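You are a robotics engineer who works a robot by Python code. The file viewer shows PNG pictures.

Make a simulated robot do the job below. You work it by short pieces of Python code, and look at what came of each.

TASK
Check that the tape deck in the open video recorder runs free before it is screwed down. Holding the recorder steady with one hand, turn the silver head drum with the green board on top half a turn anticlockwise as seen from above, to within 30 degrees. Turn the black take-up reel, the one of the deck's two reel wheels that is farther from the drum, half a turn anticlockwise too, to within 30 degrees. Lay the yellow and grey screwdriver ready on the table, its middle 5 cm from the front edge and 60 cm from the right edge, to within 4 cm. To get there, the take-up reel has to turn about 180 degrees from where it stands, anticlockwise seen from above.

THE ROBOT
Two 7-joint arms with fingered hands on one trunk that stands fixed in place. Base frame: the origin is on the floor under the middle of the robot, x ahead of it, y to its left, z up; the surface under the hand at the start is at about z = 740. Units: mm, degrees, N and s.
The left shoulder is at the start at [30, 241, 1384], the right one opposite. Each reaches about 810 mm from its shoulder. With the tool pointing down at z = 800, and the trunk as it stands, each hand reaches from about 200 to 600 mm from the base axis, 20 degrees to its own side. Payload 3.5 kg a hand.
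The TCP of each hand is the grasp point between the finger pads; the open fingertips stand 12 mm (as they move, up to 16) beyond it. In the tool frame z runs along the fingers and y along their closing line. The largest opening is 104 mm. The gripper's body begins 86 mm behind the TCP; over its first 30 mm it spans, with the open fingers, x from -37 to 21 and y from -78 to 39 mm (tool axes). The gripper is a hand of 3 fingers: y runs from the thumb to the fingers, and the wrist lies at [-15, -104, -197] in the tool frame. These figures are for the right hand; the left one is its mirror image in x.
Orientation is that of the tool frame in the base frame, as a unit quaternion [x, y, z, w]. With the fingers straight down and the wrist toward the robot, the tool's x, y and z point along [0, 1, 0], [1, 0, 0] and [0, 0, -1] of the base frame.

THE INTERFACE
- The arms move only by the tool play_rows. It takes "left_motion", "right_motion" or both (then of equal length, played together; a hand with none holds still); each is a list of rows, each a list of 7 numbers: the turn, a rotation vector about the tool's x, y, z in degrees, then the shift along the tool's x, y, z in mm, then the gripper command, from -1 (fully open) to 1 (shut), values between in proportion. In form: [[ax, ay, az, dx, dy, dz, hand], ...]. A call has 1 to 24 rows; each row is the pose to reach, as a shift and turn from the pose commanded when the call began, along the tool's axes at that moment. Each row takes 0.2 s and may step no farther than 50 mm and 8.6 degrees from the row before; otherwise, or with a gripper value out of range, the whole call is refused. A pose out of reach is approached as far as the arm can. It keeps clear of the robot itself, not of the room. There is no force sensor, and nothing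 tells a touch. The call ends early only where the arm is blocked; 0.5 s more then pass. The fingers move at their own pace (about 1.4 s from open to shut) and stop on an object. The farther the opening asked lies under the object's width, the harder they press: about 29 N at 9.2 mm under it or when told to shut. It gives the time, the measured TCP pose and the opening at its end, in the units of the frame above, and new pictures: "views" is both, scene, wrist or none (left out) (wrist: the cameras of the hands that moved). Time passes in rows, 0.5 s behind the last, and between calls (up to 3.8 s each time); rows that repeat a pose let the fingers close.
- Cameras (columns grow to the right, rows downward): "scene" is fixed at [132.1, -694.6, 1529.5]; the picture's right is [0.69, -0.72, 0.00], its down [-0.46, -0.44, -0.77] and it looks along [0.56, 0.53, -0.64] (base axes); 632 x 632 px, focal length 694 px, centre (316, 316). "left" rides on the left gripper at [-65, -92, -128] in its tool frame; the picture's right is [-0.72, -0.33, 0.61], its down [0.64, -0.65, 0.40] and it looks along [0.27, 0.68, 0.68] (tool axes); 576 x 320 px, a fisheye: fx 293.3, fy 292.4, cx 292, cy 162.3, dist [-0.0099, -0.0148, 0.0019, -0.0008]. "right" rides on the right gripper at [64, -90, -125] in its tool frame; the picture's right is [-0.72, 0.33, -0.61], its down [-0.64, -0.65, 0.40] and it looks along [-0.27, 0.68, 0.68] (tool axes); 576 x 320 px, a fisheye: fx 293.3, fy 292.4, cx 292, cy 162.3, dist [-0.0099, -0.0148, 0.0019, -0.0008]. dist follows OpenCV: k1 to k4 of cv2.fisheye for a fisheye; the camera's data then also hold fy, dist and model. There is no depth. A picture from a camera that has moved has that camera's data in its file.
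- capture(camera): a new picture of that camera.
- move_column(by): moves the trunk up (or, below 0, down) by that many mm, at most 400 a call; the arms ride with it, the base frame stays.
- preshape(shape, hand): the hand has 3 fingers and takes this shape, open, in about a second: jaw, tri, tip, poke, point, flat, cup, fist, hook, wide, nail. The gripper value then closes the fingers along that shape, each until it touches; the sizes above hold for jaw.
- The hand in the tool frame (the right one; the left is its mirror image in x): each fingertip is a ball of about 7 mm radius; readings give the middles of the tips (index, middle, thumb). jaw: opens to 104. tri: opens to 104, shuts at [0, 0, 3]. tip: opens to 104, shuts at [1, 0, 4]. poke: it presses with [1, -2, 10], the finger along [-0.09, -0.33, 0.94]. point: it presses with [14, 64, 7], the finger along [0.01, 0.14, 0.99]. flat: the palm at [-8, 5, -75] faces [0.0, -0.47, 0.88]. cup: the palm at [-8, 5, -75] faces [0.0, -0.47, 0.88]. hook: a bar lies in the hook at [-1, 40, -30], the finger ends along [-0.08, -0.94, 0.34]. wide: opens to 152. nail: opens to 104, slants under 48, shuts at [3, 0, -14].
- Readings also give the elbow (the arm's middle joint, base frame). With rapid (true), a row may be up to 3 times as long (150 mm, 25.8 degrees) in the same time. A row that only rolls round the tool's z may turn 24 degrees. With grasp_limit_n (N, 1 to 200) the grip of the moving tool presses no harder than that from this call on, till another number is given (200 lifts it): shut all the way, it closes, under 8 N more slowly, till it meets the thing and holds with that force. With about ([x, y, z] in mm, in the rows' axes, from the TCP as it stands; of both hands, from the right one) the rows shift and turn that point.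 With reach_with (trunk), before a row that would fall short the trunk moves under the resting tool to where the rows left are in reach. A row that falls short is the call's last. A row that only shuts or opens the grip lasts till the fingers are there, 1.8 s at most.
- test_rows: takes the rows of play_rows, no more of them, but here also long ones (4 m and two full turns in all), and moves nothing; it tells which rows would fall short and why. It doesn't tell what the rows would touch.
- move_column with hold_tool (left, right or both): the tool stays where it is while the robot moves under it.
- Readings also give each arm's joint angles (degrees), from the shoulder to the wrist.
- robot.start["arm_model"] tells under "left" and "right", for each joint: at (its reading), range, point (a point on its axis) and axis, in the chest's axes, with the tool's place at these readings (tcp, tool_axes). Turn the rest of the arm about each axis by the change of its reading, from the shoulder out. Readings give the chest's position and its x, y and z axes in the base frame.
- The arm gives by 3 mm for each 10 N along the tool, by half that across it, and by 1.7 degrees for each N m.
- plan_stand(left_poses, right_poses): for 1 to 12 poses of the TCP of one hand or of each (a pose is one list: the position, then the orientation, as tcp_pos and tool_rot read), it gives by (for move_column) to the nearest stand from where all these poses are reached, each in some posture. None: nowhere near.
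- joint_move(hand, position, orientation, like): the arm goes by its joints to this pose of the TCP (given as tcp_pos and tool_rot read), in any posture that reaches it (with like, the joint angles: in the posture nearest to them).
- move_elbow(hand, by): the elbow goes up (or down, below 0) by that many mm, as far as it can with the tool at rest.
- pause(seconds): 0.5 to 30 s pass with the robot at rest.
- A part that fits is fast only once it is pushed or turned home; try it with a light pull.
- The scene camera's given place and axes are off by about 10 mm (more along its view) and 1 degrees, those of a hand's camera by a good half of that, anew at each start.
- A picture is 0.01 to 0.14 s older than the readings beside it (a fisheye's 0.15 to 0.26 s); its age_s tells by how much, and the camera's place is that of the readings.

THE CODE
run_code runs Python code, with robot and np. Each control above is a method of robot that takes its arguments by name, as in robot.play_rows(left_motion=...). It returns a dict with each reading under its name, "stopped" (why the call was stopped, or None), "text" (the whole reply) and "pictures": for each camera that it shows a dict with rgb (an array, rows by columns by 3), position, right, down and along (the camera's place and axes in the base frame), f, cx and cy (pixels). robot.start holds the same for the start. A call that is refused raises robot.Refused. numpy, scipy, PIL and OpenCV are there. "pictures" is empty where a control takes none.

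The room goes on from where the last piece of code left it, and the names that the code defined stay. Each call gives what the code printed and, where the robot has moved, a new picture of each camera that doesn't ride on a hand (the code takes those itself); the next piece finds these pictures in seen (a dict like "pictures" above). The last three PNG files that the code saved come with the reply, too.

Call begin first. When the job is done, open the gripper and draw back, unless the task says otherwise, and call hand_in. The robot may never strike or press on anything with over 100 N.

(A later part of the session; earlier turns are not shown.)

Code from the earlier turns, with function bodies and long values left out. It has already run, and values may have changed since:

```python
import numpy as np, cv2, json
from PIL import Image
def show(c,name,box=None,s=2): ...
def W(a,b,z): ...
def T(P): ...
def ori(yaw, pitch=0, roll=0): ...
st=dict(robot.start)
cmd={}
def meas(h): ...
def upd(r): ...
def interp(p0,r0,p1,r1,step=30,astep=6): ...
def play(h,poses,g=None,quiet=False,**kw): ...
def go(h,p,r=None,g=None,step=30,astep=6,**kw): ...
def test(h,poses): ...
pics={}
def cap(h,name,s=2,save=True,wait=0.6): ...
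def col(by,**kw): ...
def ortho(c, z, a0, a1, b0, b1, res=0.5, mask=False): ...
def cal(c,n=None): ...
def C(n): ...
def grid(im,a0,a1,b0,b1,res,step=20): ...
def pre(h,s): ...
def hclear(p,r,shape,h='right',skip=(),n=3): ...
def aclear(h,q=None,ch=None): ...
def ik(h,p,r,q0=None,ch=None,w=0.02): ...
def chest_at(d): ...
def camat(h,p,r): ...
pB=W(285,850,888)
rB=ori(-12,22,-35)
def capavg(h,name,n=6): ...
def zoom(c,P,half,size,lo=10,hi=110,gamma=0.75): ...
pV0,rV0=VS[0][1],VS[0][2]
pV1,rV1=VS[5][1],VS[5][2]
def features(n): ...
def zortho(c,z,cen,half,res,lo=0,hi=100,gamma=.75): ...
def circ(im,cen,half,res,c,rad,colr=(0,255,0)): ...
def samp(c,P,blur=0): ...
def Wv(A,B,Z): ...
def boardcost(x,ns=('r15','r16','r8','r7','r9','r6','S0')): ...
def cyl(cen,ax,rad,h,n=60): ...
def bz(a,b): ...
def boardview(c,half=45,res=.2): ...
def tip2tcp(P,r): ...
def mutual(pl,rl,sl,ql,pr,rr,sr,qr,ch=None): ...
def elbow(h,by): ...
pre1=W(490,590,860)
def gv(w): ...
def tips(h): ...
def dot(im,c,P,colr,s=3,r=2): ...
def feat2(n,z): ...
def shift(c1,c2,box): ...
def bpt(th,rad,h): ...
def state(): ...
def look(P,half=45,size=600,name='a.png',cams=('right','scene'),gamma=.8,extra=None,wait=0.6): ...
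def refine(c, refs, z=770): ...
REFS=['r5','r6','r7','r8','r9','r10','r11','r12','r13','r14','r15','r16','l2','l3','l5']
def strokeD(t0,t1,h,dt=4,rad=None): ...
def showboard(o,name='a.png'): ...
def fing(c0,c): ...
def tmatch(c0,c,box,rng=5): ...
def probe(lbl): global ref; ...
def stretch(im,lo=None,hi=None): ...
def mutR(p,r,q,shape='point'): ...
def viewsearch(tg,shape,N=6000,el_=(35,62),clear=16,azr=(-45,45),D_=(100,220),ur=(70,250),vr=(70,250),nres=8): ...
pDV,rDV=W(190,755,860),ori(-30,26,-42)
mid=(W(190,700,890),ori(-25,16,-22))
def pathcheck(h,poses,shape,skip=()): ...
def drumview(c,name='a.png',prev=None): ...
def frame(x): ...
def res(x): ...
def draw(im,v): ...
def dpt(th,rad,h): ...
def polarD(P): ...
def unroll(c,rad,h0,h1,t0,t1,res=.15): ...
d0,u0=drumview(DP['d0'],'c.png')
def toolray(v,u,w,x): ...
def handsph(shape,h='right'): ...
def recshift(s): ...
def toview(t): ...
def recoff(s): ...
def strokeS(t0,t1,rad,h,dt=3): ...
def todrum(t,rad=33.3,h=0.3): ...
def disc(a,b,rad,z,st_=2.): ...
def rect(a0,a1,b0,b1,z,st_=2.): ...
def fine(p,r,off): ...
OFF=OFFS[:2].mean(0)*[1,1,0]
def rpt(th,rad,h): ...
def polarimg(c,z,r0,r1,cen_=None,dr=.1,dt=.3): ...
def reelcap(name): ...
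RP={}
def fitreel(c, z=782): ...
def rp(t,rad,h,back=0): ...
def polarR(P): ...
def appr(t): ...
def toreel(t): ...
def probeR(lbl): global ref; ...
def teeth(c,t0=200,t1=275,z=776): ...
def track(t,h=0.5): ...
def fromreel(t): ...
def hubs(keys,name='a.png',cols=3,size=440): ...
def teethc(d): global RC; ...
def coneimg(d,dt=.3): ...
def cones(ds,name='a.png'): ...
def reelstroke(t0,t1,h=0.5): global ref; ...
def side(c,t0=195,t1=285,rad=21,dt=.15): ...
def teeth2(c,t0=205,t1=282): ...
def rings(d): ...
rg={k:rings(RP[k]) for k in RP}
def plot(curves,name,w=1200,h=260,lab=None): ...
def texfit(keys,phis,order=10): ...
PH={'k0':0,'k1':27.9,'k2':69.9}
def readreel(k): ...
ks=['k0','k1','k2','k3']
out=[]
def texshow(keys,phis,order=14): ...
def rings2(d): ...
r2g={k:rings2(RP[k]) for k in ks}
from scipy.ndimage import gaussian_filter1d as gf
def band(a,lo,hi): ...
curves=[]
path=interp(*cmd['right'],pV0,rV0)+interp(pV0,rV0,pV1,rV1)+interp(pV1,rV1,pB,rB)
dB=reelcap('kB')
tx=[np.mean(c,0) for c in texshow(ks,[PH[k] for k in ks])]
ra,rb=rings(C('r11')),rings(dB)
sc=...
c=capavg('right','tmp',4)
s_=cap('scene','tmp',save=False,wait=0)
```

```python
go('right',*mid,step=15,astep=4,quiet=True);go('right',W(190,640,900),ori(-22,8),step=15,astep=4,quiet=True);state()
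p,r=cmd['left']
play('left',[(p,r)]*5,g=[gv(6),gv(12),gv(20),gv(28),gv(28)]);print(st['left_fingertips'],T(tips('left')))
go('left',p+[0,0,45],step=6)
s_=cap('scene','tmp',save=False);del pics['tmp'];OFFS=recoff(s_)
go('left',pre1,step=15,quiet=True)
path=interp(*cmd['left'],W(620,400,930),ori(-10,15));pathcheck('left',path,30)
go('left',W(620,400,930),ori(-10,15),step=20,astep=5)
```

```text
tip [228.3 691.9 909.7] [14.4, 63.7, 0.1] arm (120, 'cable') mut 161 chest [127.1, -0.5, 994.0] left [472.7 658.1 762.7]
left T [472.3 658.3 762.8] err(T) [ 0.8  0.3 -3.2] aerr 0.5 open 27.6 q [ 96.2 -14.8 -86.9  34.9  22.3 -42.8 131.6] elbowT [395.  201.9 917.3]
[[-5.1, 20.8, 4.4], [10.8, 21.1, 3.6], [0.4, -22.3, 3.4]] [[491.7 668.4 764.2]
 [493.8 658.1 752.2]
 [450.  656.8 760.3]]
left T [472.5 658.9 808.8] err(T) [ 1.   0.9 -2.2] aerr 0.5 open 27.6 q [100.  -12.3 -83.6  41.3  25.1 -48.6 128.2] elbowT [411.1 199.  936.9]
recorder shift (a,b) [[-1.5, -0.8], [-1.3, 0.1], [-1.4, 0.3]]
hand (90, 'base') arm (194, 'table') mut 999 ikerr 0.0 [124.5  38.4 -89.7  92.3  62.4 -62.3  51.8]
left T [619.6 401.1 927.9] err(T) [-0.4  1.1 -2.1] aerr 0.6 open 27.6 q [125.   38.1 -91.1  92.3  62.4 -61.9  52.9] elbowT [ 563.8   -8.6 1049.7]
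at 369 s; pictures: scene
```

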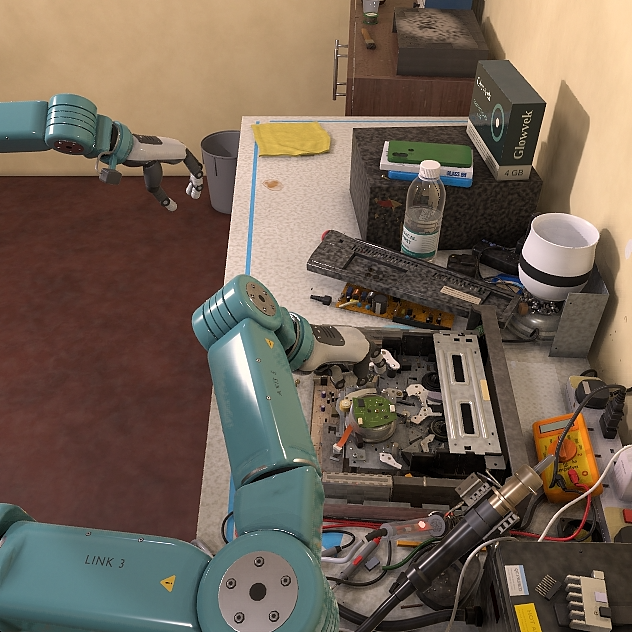

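```python
for d_ in(230,290,330):
    print(d_,[(round(ik('right',p,r,ch=chest_at(d_))[1],1),aclear('right',ik('right',p,r,ch=chest_at(d_))[0],chest_at(d_))[0]) for p,r in((W(200,583,757),ori(-45,12)),(W(433,506,757),ori(-45,12)))])
col(80,hold_tool='both')
pre('right','jaw')
go('right',W(130,590,870),ori(-35,5,-10),step=15,astep=4);print(aclear('right'),hclear(*cmd['right'],104));cap('right','s1')
go('right',W(150,545,860),ori(-65,0,0),step=15,astep=4);print(aclear('right'),hclear(*cmd['right'],104));cap('right','s2')
```

```text
230 [(0.0, (134, 'table')), (5.7, (156, 'table'))]
290 [(0.0, (103, 'cable')), (0.0, (155, 'table'))]
330 [(0.0, (80, 'cable')), (0.0, (155, 'table'))]
None chest [92.2, 0.0, 1073.9] [[0.9664, 0.0, -0.2569], [0.0, 1.0, 0.0], [0.2569, 0.0, 0.9664]] [-168.0, 586.0]
left T [618.9 399.9 927.5] err(T) [0. 0. 0.] aerr 0.0 open 27.6 q [112.3  34.8 -97.   85.3  55.7 -51.7  55.7] elbowT [ 538.7  -10.  1100.2]
right T [189.9 641.9 898.4] err(T) [0. 0. 0.] aerr 0.0 open 96.1 q [112.6  62.4 -96.9 117.   49.  -79.2  81.6] elbowT [-152.5  545.7 1086.5]
jaw None [[6.2, 58.8, 2.2], [-10.8, 50.5, 4.8], [0.6, -54.1, 4.3]] 93.1
right T [129.2 588.4 871.6] err(T) [-0.8 -1.6  1.6] aerr 0.4 open 101.0 q [ 112.6   59.1 -100.8  127.7   51.  -102.5   97.8] elbowT [-137.3  548.7 1086.7]
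[(161, 'cable'), (226, 'rwall')] [(55, 'rwall'), (75, 'drum'), (80, 'rcas')]
right T [149.6 544.  863.2] err(T) [-0.4 -1.   3.2] aerr 0.2 open 101.0 q [ 113.3   48.4 -102.5  123.4   66.7 -110.   136.8] elbowT [ -79.6  548.  1099.9]
[(163, 'cable'), (233, 'rwall')] [(41, 'rwall'), (77, 'sd'), (78, 'base')]
at 377 s; pictures: scene, s1.png, s2.png
```

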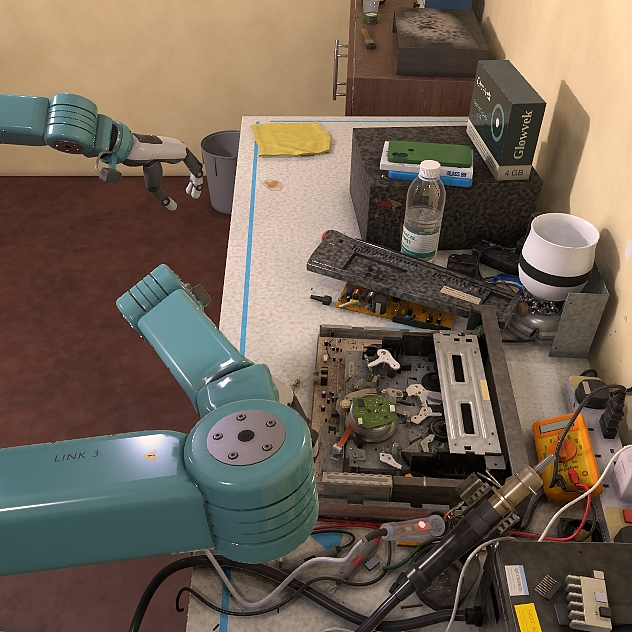

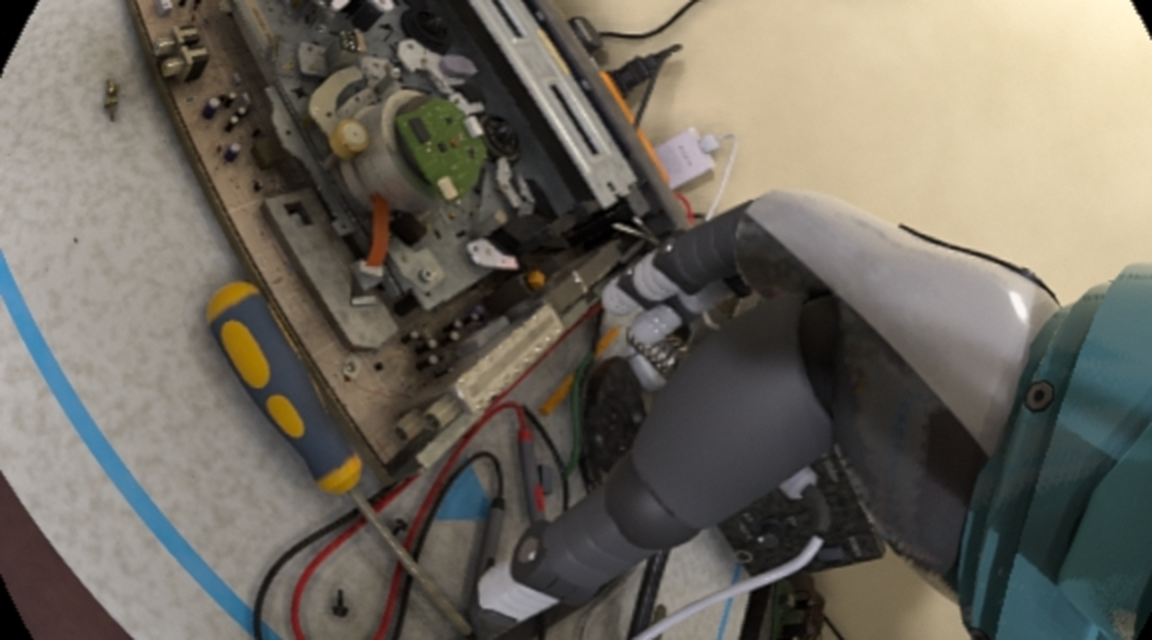

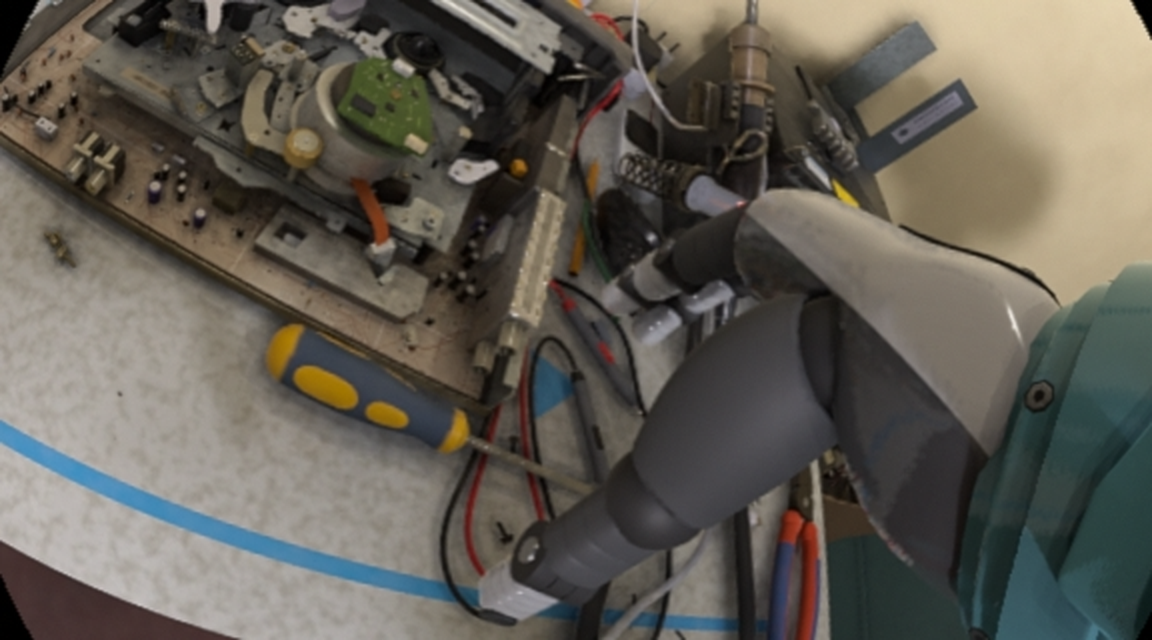

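```python
sA=refine(pics['s1'],REFS[:8]+['r3','r4','r2b'],760);sB=refine(pics['s2'],REFS[:8]+['r3','r4','r2b'],760);print(sA['e'],sB['e'])
s1c,s2c=cal(pics.pop('s1')),cal(pics.pop('s2'))
box=(20,280,530,630)
Image.fromarray(np.vstack([grid(ortho(c,755,*box,.22),*box,.22,10) for c in(s1c,s2c)])).save('a.png')
Image.fromarray(np.vstack([grid(ortho(c,755,*box,.22),*box,.22,10) for c in(C('r2b'),C('S0'))])).save('b.png')
```

```text
[-0.1  0.6 -2.5 -0.3  0.2  0.2] [-0.6  1.7 -0.3 -0.1  0.   0.2]
at 377 s; pictures: a.png, b.png
```

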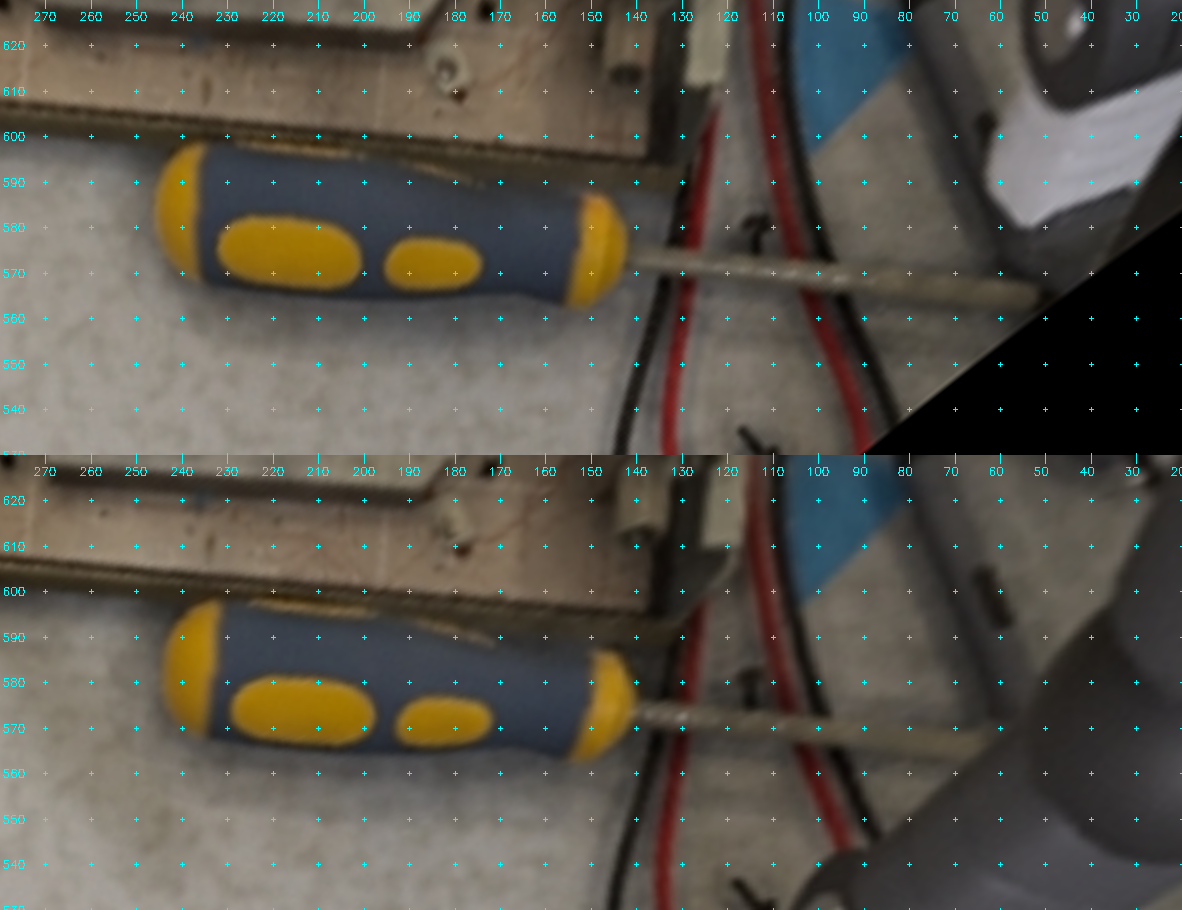

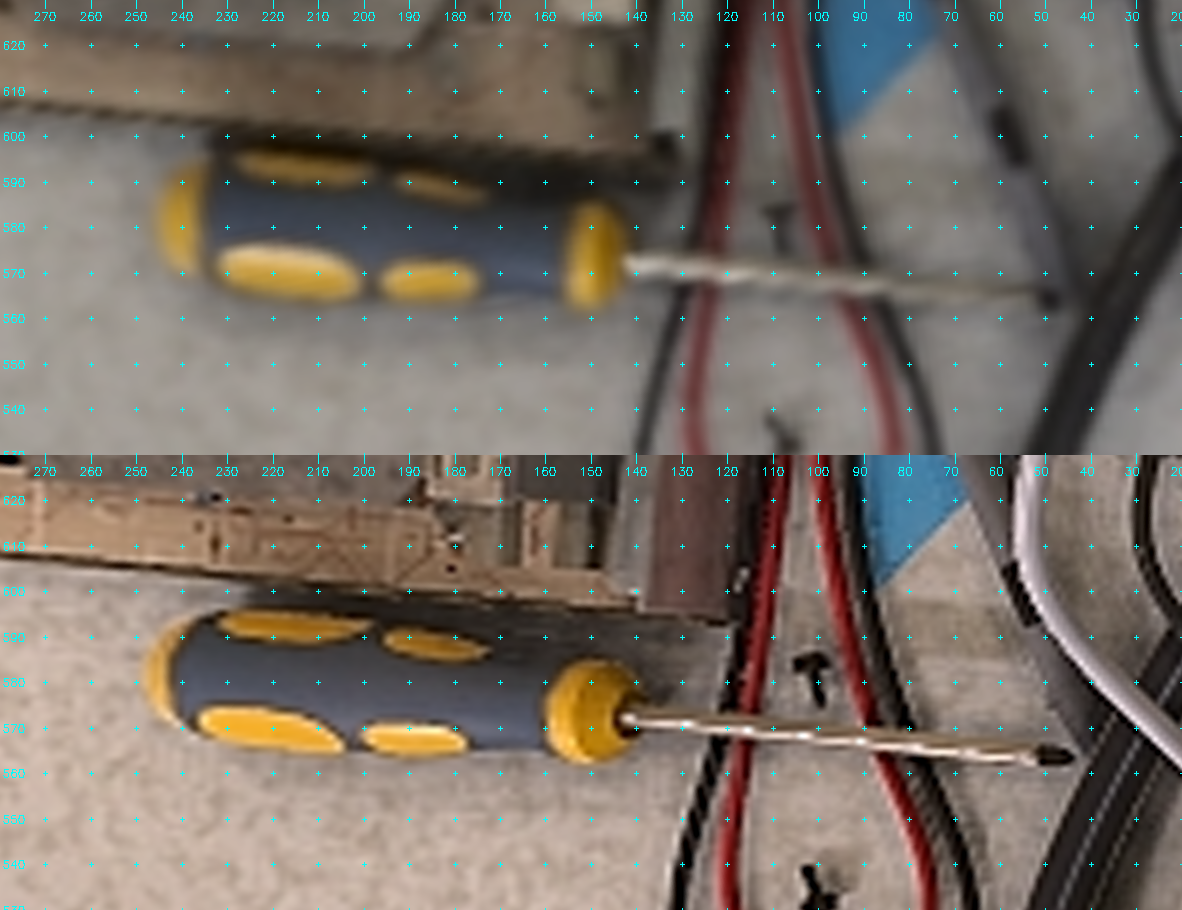

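```python
sd_dir=W(np.cos(np.radians(5.3)),np.sin(np.radians(5.3)),0);GA=W(203,578.3,755)
rG=ori(-45-5.3,17);print('tool x (T)',T(rG.apply([1,0,0])),'dir',T(sd_dir))
pG=GA+[0,0,1.5]-rG.apply([0,0,3.5]);print(T(pG))
path=interp(*cmd['right'],pG+[0,0,70],rG)+interp(pG+[0,0,70],rG,pG+[0,0,35],rG);pathcheck('right',path,38);print(hclear(pG,rG,38,skip=('sd','base'),n=4))
print(test('right',[(pG+[0,0,70],rG),(pG,rG),(pG+[0,0,50],rG),(W(440,510,810),rG),(W(440,510,758),rG)]))
go('right',pG+[0,0,70],rG,g=gv(39),step=15,astep=4,quiet=True);go('right',pG+[0,0,32],step=8)
def vis(z=755):
    c=cap('right','tmp',save=False);del pics['tmp'];d=refine(c,['r5','r7','r8','r9','r3','r4','r2b','l2'],z);p,r=d['tool']
    print('vis tcp',T(p),'read',T(meas('right')[0]),'cmd',T(cmd['right'][0]),'n',d['n'],'open',st['right_opening']);print(T(p+r.apply(np.array(st['right_fingertips']))));return c,d
c,d=vis();show(c,'a.png')
```

```text
tool x (T) [ 1.   0.1 -0. ] dir [1.  0.1 0. ]
[203.1 577.3 759.8]
hand (10, 'sd') arm (131, 'cable') mut 222 ikerr 0.0 [ 106.8   36.4 -116.2  115.1   41.  -104.6  133.9]
[(2, 'table'), (19, 'rwall'), (38, 'deck'), (47, 'drum')]
every row is in reach
right fingertips at the last pose, as now bent (base frame): [[713.0, -89.0, 776.0], [700.0, -101.0, 774.0], [636.0, -6.0, 741.0]]
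right T [203.4 577.5 793.8] err(T) [0.3 0.2 2. ] aerr 0.1 open 35.1 q [ 109.5   34.9 -119.8  115.    43.1 -103.   136.3] elbowT [ -14.9  540.9 1077.9]
vis tcp [203.4 576.  793.5] read [203.6 577.4 794.2] cmd [203.1 577.3 791.8] n 54 open 35.1
[[207.8 603.1 797. ]
 [189.9 600.6 798.1]
 [205.8 551.2 782.8]]
at 381 s; pictures: scene, a.png
```

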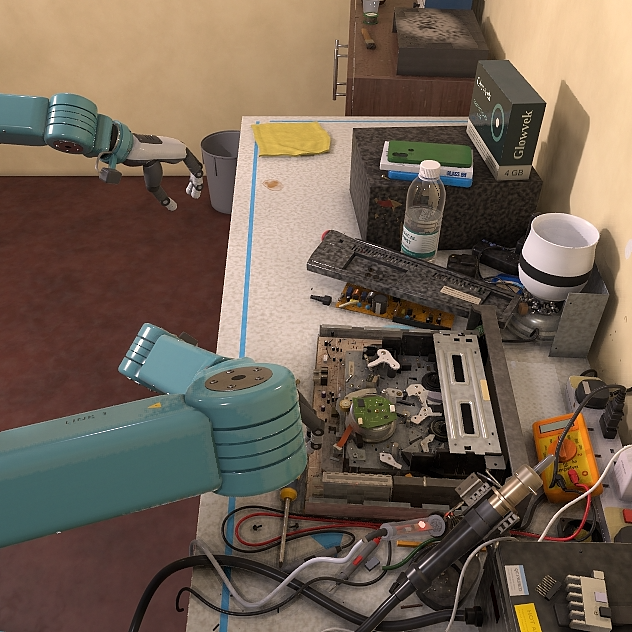

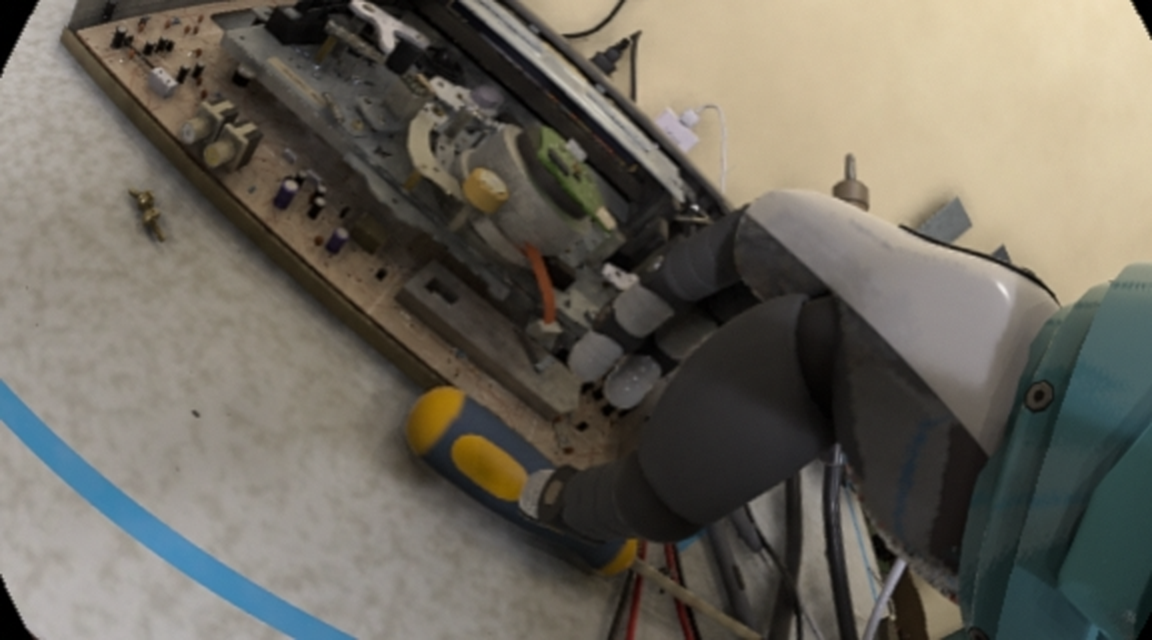

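```python
pG2=pG+W(0,1.3,-1.2)
go('right',pG2+[0,0,15],step=5,quiet=True);go('right',pG2,step=3)
c,d=vis();show(c,'a.png')
```

```text
right T [202.6 578.6 761.7] err(T) [-0.5  0.   3.1] aerr 0.1 open 35.1 q [ 105.1   33.8 -121.   111.8   39.7 -101.1  137.8] elbowT [  -7.3  540.7 1058.8]
vis tcp [203.2 577.5 760.9] read [202.6 578.3 761.7] cmd [203.1 578.6 758.6] n 58 open 35.1
[[207.5 604.6 764.4]
 [189.7 602.1 765.5]
 [205.6 552.7 750.3]]
at 383 s; pictures: scene, a.png
```

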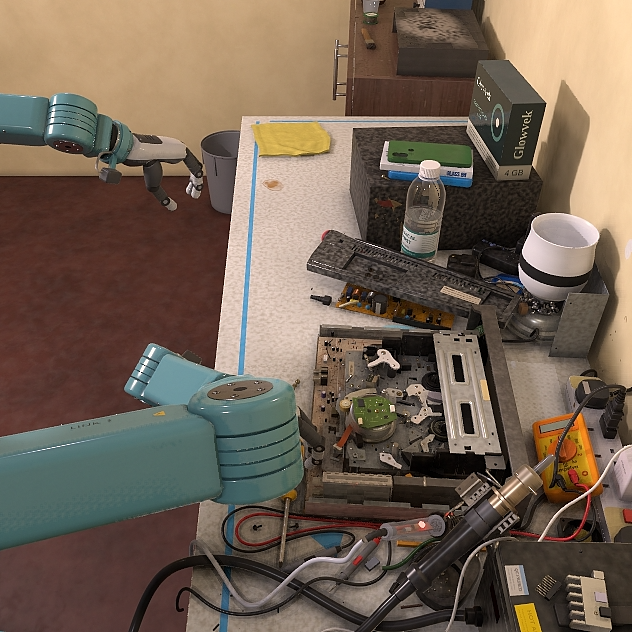

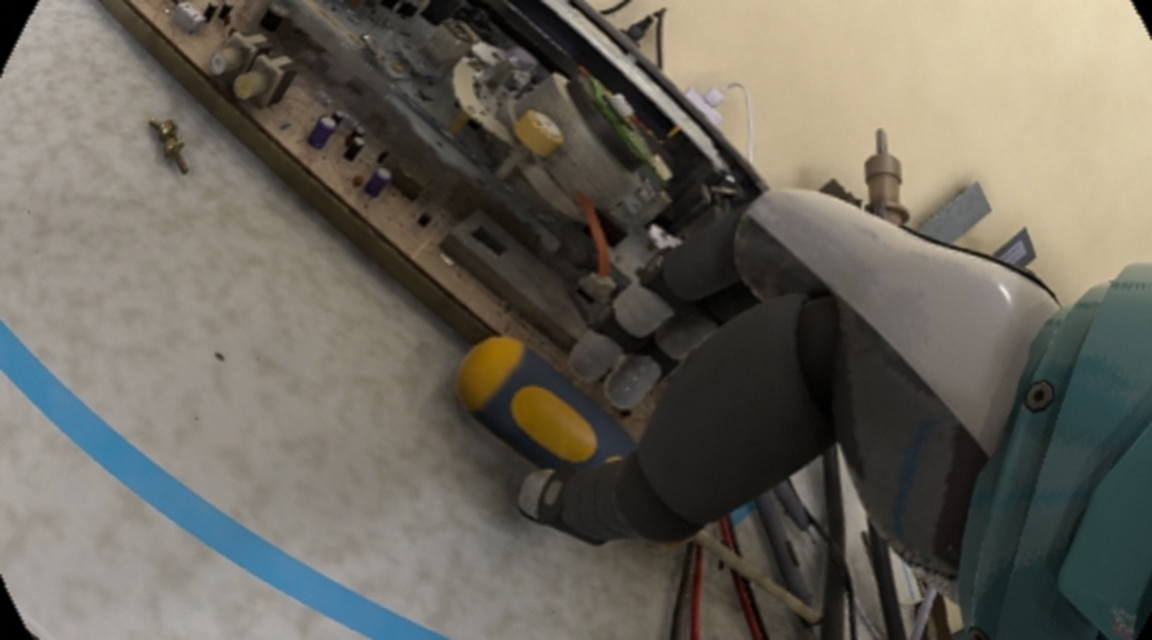

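```python
go('right',pG2-[0,0,2.2],step=1.5,quiet=True);p,r=cmd['right']
play('right',[(p,r)]*4,g=[gv(33),gv(27),1,1],grasp_limit_n=14)
c,d=vis();show(c,'a.png');print(st['right_fingertips'])
s_=cap('scene','tmp',save=False,wait=0);del pics['tmp'];OFFS=recoff(s_)
```

```text
right T [203.2 579.5 758.7] err(T) [0.1 0.9 2.3] aerr 0.2 open 23.7 q [ 104.7   33.6 -121.   111.6   39.4 -101.   138. ] elbowT [  -6.4  537.5 1054.9]
vis tcp [203.  577.7 758.3] read [203.2 579.5 758.7] cmd [203.1 578.6 756.4] n 55 open 23.7
[[207.  597.3 759.5]
 [190.3 596.2 760.6]
 [204.1 562.4 751.6]]
[[5.8, 18.7, 4.4], [-10.9, 19.5, 3.5], [-0.4, -16.6, 1.9]]
recorder shift (a,b) [[-1.2, -0.9], [-1.3, 0.1], [-1.4, 0.5]]
at 387 s; pictures: scene, a.png
```

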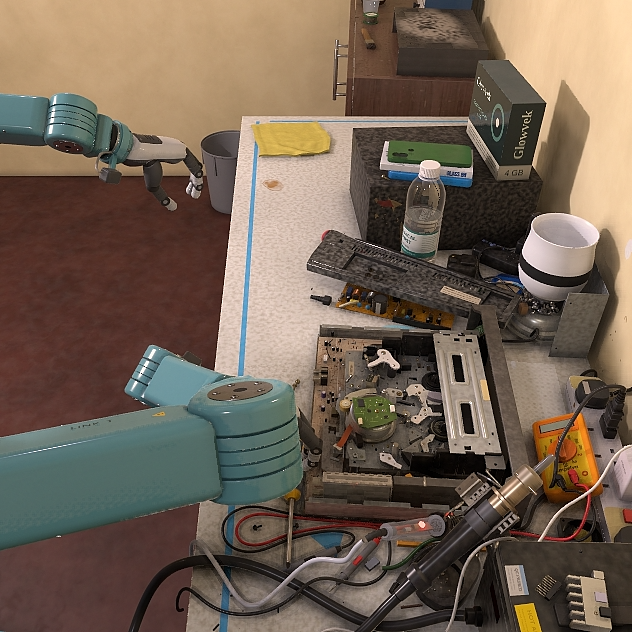

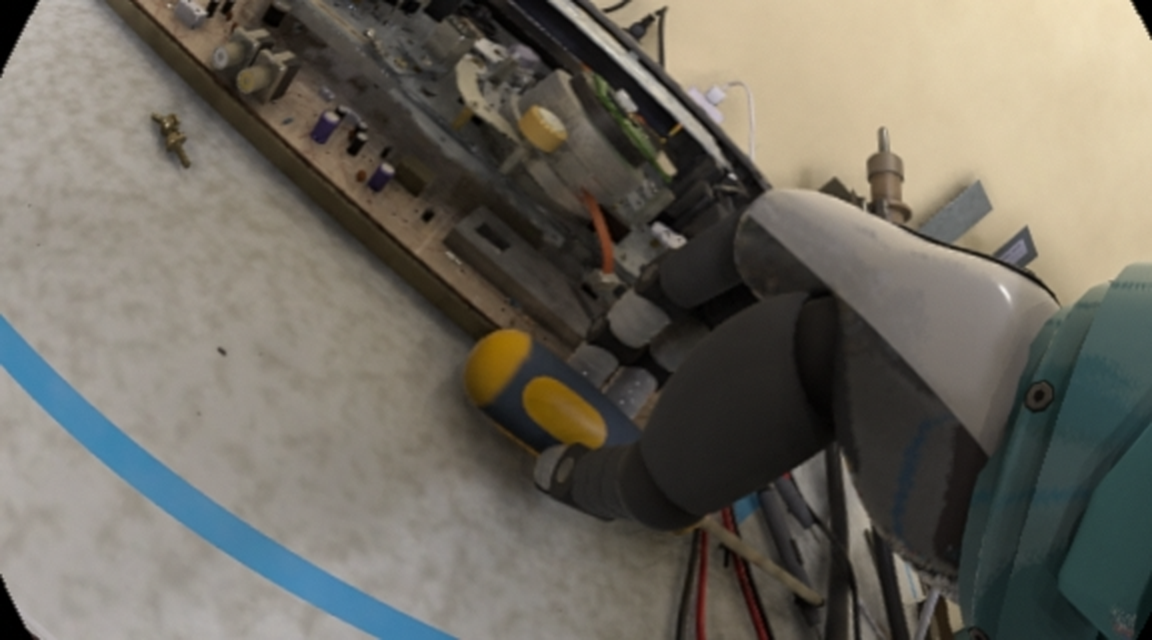

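```python
p,r=cmd['right']
go('right',p+W(8,-3,5),step=2.5,quiet=True);go('right',p+W(16,-12,45),step=6)
c,d=vis();show(c,'a.png');print(st['right_fingertips'])
```

```text
right T [220.2 565.5 803.8] err(T) [ 1.1 -1.   2.4] aerr 0.2 open 23.5 q [ 109.4   32.2 -117.2  113.9   45.2 -105.1  135.9] elbowT [  -1.4  537.3 1076.9]
vis tcp [219.4 566.4 803.2] read [217.9 566.  804.1] cmd [219.1 566.6 801.4] n 48 open 23.5
[[223.4 586.  804.5]
 [207.2 584.  805. ]
 [220.3 551.1 796.5]]
[[5.8, 18.7, 4.4], [-10.6, 18.3, 3.8], [-0.4, -16.6, 1.9]]
at 390 s; pictures: scene, a.png
```

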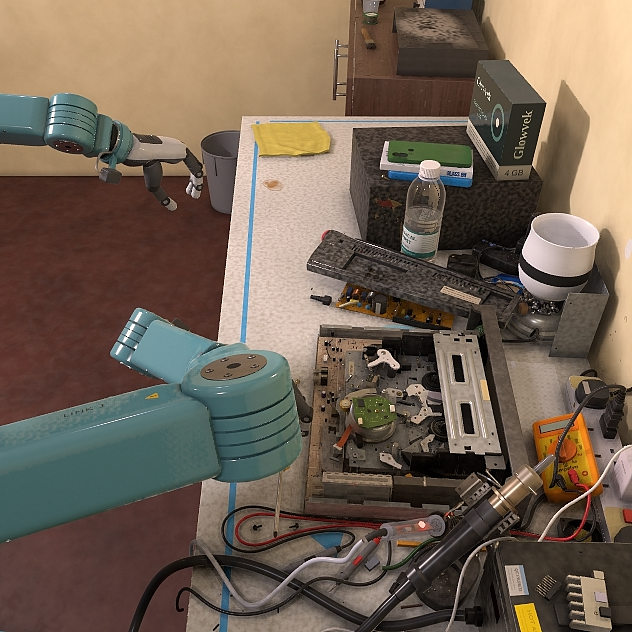

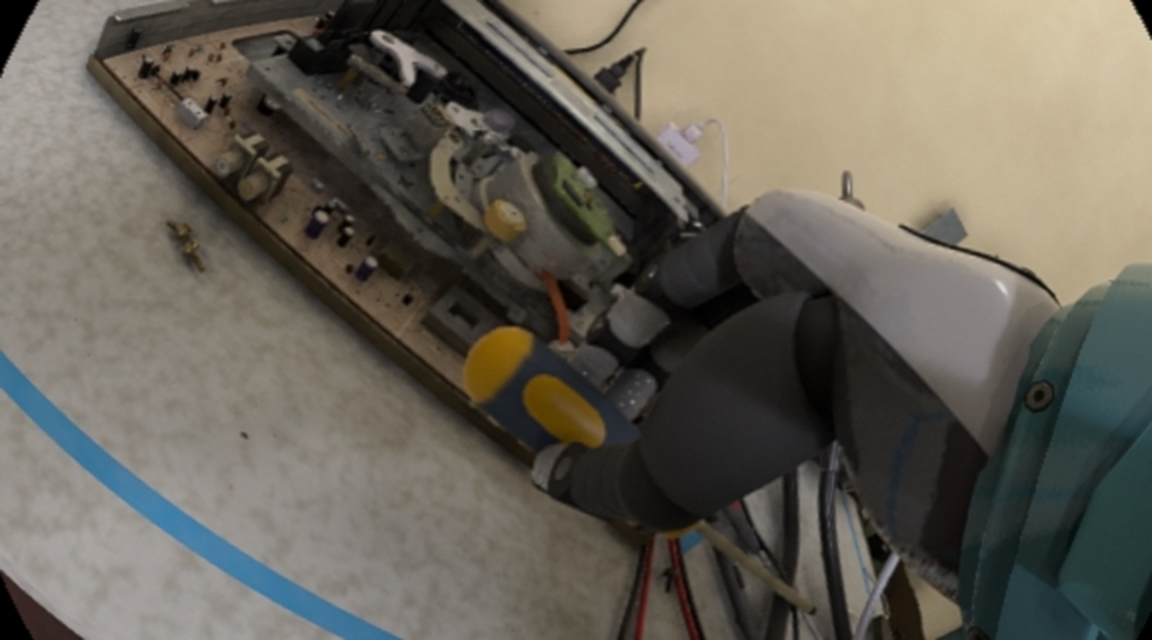

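```python
def edge(c,pts0,pts1,n=200):
    out=[]
    for p0_,p1_ in zip(pts0,pts1):
        P=np.linspace(W(*p0_,740.3),W(*p1_,740.3),n);g=samp(c,P[None])[0].mean(1);dg=np.abs(np.gradient(gf(g,3)));out.append(T(P[dg.argmax()])[:2].round(1).tolist())
    return out
for n in('r5','r9','l2','l1','r4','S0'): print(n,edge(C(n),[(a,435) for a in(300,395,480)],[(a,480) for a in(300,395,480)]))
for n,c in(('r2b',C('r2b')),('r3',C('r3')),('s2',s2c),('r8',C('r8'))): print(n,edge(c,[(-235,b) for b in(490,520,560)],[(-185,b) for b in(490,520,560)]))
```

```text
r5 [[300.0, 455.1], [395.0, 455.4], [480.0, 455.1]]
r9 [[300.0, 455.4], [395.0, 455.4], [480.0, 455.8]]
l2 [[300.0, 435.0], [395.0, 449.9], [480.0, 453.5]]
l1 [[300.0, 449.7], [395.0, 449.5], [480.0, 449.5]]
r4 [[300.0, 453.5], [395.0, 453.3], [480.0, 453.3]]
S0 [[300.0, 452.2], [395.0, 455.1], [480.0, 455.1]]
r2b [[-207.4, 490.0], [-207.6, 520.0], [-207.1, 560.0]]
r3 [[-186.3, 490.0], [-207.6, 520.0], [-206.1, 560.0]]
s2 [[-206.1, 490.0], [-206.1, 520.0], [-206.1, 560.0]]
r8 [[-205.4, 490.0], [-207.4, 520.0], [-207.4, 560.0]]
at 390 s; pictures: none, as the robot has not moved
```

```python
rP=ori(-47.5,17);pP=W(444,503.5,757)
path=interp(*cmd['right'],W(300,520,805),rP)+interp(W(300,520,805),rP,pP+[0,0,45],rP);w=pathcheck('right',path,28,skip=('sd',))
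print(mutual(*meas('left'),28,st['left_joint angles'],pP,rP,28,ik('right',pP,rP)[0]))
t=test('right',[(W(300,520,805),rP),(pP+[0,0,45],rP),(pP,rP)]);print(t)
if t.startswith('every'):
    go('right',W(300,520,805),rP,step=12,quiet=True);go('right',pP+[0,0,45],step=12,quiet=True);go('right',pP+[0,0,22],step=6)
    c,d=vis(745);show(c,'a.png')
```

```text
hand (34, 'base') arm (147, 'cable') mut 15 ikerr 0.0 [ 101.1  -10.7 -110.8   52.    49.8  -94.1  115.8]
53
every row is in reach
right fingertips at the last pose, as now bent (base frame): [[687.0, -52.0, 761.0], [675.0, -64.0, 761.0], [659.0, -30.0, 752.0]]
right T [443.1 503.  781.1] err(T) [-0.9 -0.5  2.1] aerr 0.3 open 24.6 q [ 92.7 -10.4 -99.4  48.9  35.  -96.7 111.7] elbowT [ 167.2  392.9 1004.2]
vis tcp [443.4 502.8 780.4] read [443.2 503.2 781.5] cmd [444.  503.5 779. ] n 64 open 24.6
[[448.7 521.8 781.8]
 [431.9 520.8 783.1]
 [443.9 487.5 773.6]]
at 397 s; pictures: scene, a.png
```

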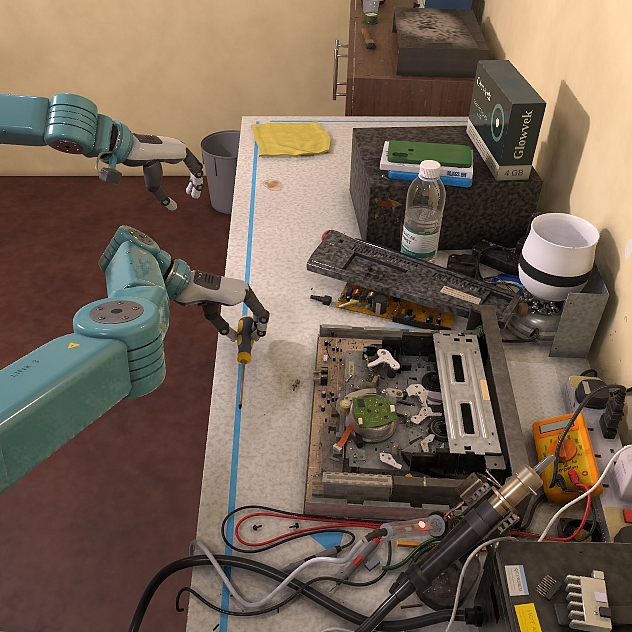

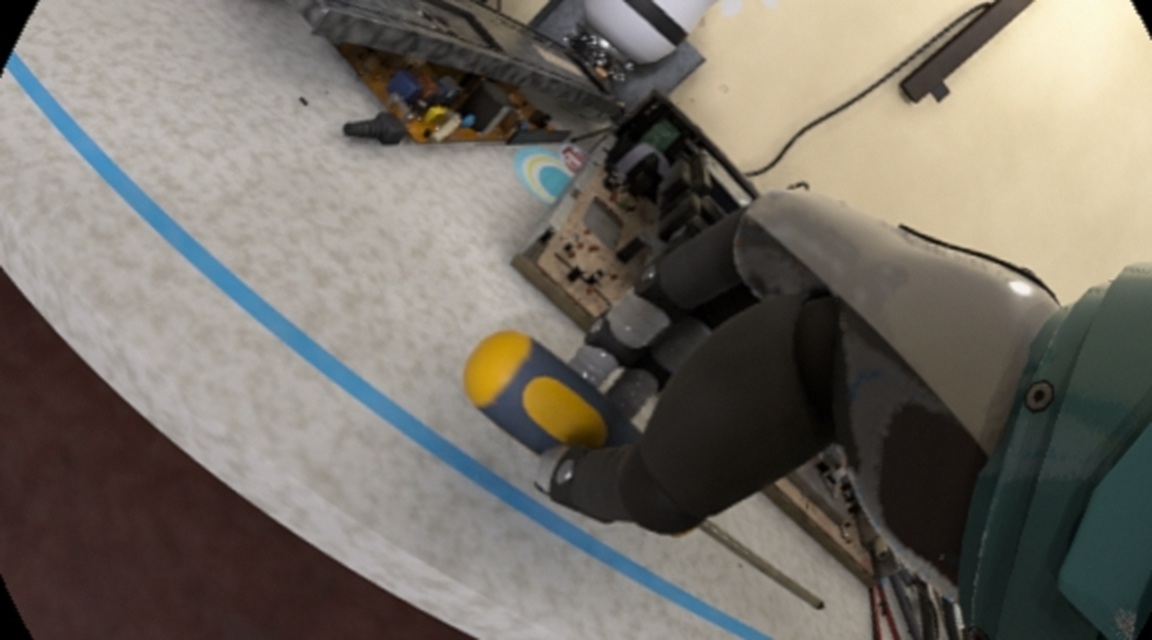

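```python
pP=W(444,504.5,757)
go('right',pP+[0,0,5],step=4,quiet=True);c0,d=vis(745)
for dz in(2,0,-1.5):
    go('right',pP+[0,0,dz],step=1.5,quiet=True);c,d=vis(745);print('   handle moved',np.array(tmatch(c0,c,(240,172,262,198))),'shaft',np.array(tmatch(c0,c,(400,292,415,307))))
show(c,'a.png')
```

```text
vis tcp [443.3 503.2 764.7] read [444.7 504.2 765.1] cmd [444.  504.5 762. ] n 57 open 24.6
[[448.6 522.2 766.1]
 [431.8 521.2 767.5]
 [443.8 487.9 757.9]]
vis tcp [443.9 503.1 761. ] read [444.4 505.7 762.3] cmd [444.  504.5 759. ] n 58 open 24.6
[[449.2 522.1 762.3]
 [432.4 521.2 763.7]
 [444.4 487.8 754.2]]
   handle moved [ 0.2 -0.4  1. ] shaft [0. 0. 1.]
vis tcp [443.7 502.6 759.1] read [444.3 504.7 758.1] cmd [444.  504.5 757. ] n 60 open 24.6
[[448.9 521.6 760.5]
 [432.1 520.6 761.8]
 [444.1 487.3 752.4]]
   handle moved [ 0.4 -0.5  1. ] shaft [-0.1  0.   1. ]
vis tcp [443.7 502.8 758.6] read [444.3 504.8 757.6] cmd [444.  504.5 755.5] n 49 open 24.8
[[449.  521.8 760. ]
 [432.2 520.9 761.3]
 [444.2 487.6 751.8]]
   handle moved [ 0.1 -0.5  1. ] shaft [ 1.6 -0.5  1. ]
at 403 s; pictures: scene, a.png
```

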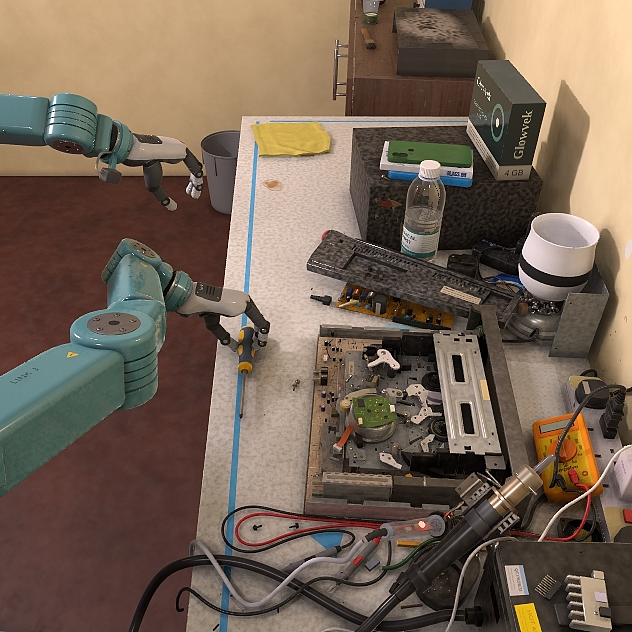

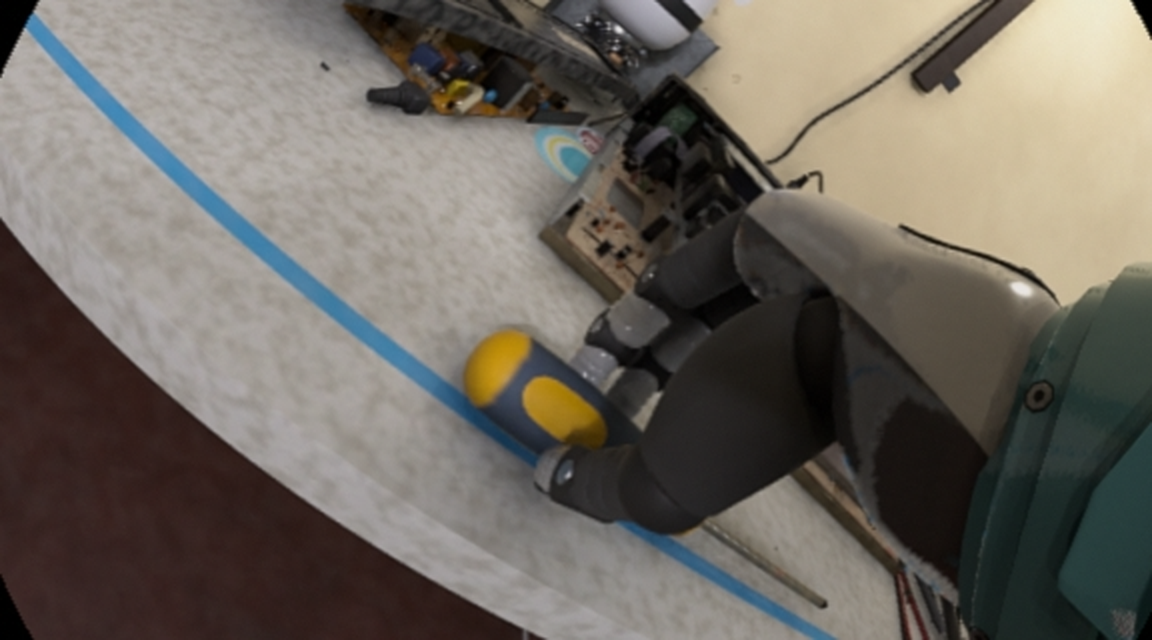

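```python
go('right',pP+[0,0,-.7],quiet=True);p,r=cmd['right']
play('right',[(p,r)]*6,g=[gv(20),gv(24),gv(28),gv(32),gv(36),gv(40)])
c1,d=vis(745);upd(robot.pause(seconds=2));c2,d=vis(745)
print('moved since',np.array(tmatch(c1,c2,(240,172,262,198))));show(c2,'a.png')
```

```text
right T [443.9 505.2 759.6] err(T) [-0.1  0.7  3.3] aerr 0.5 open 40.2 q [ 89.3 -11.5 -97.6  45.4  30.8 -94.8 111.1] elbowT [169.1 384.6 988.6]
vis tcp [443.8 503.7 760.2] read [444.  505.1 760. ] cmd [444.  504.5 756.3] n 66 open 40.7
[[448.5 531.4 764.3]
 [432.8 530.7 764.7]
 [445.2 477.7 749.1]]
vis tcp [444.2 503.1 760.7] read [444.6 503.5 760.1] cmd [444.  504.5 756.3] n 48 open 38.5
[[449.  530.7 764.8]
 [433.3 530.1 765.3]
 [445.5 477.1 749.5]]
moved since [0.2 0.2 1. ]
at 408 s; pictures: scene, a.png
```

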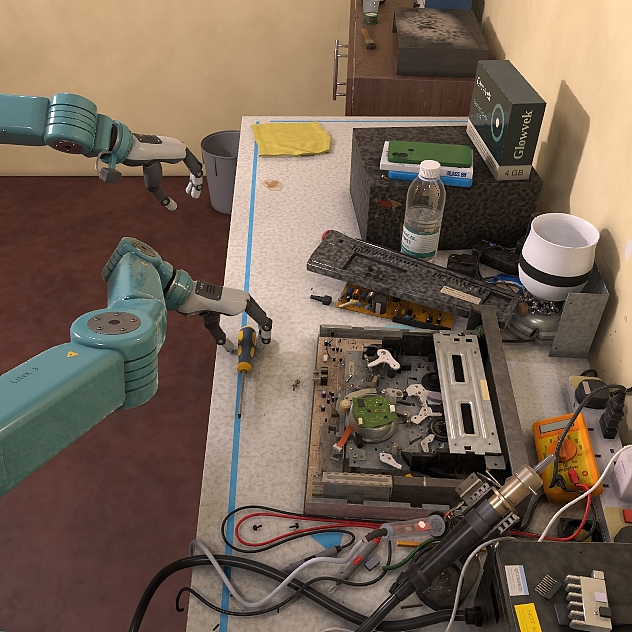

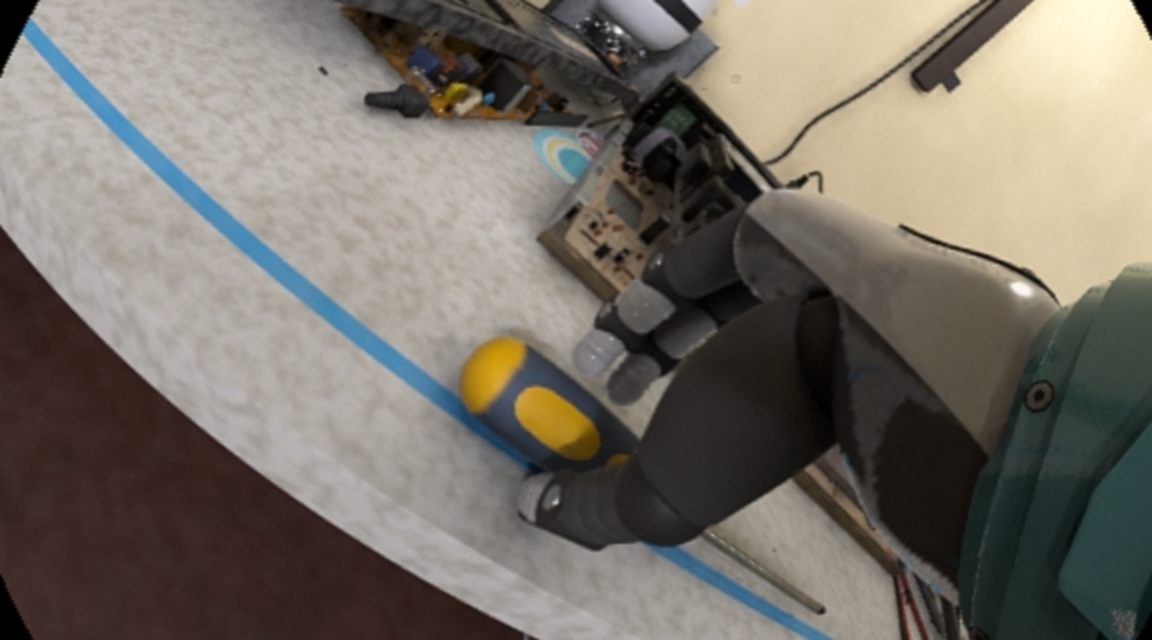

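```python
p,r=cmd['right']
go('right',p+[0,0,6],g=gv(46),step=2,quiet=True);go('right',p+[0,0,45],step=6,quiet=True)
go('right',W(330,520,880),ori(-35,5),g=-1,step=15,astep=4);print(aclear('right'))
c,d=vis(745);s_=cap('scene','tmp',save=False,wait=0);del pics['tmp']
box=(250,520,440,560)
Image.fromarray(np.vstack([grid(ortho(cc,755,*box,.25),*box,.25,10) for cc in(d,cal(s_,'S0'))])).save('a.png')
```

```text
right T [328.6 518.5 882.4] err(T) [-1.4 -1.5  2.4] aerr 0.4 open 101.0 q [ 102.6   24.5  -87.2  100.9   47.7 -106.   104.5] elbowT [  42.1  522.6 1059.7]
[(143, 'cable'), (203, 'rwall')]
vis tcp [329.  519.  880.7] read [328.4 518.7 882.5] cmd [330. 520. 880.] n 324 open 101.0
[[344.9 574.8 882.8]
 [328.4 579.4 882.3]
 [318.5 460.6 873.4]]
at 414 s; pictures: scene, a.png
```

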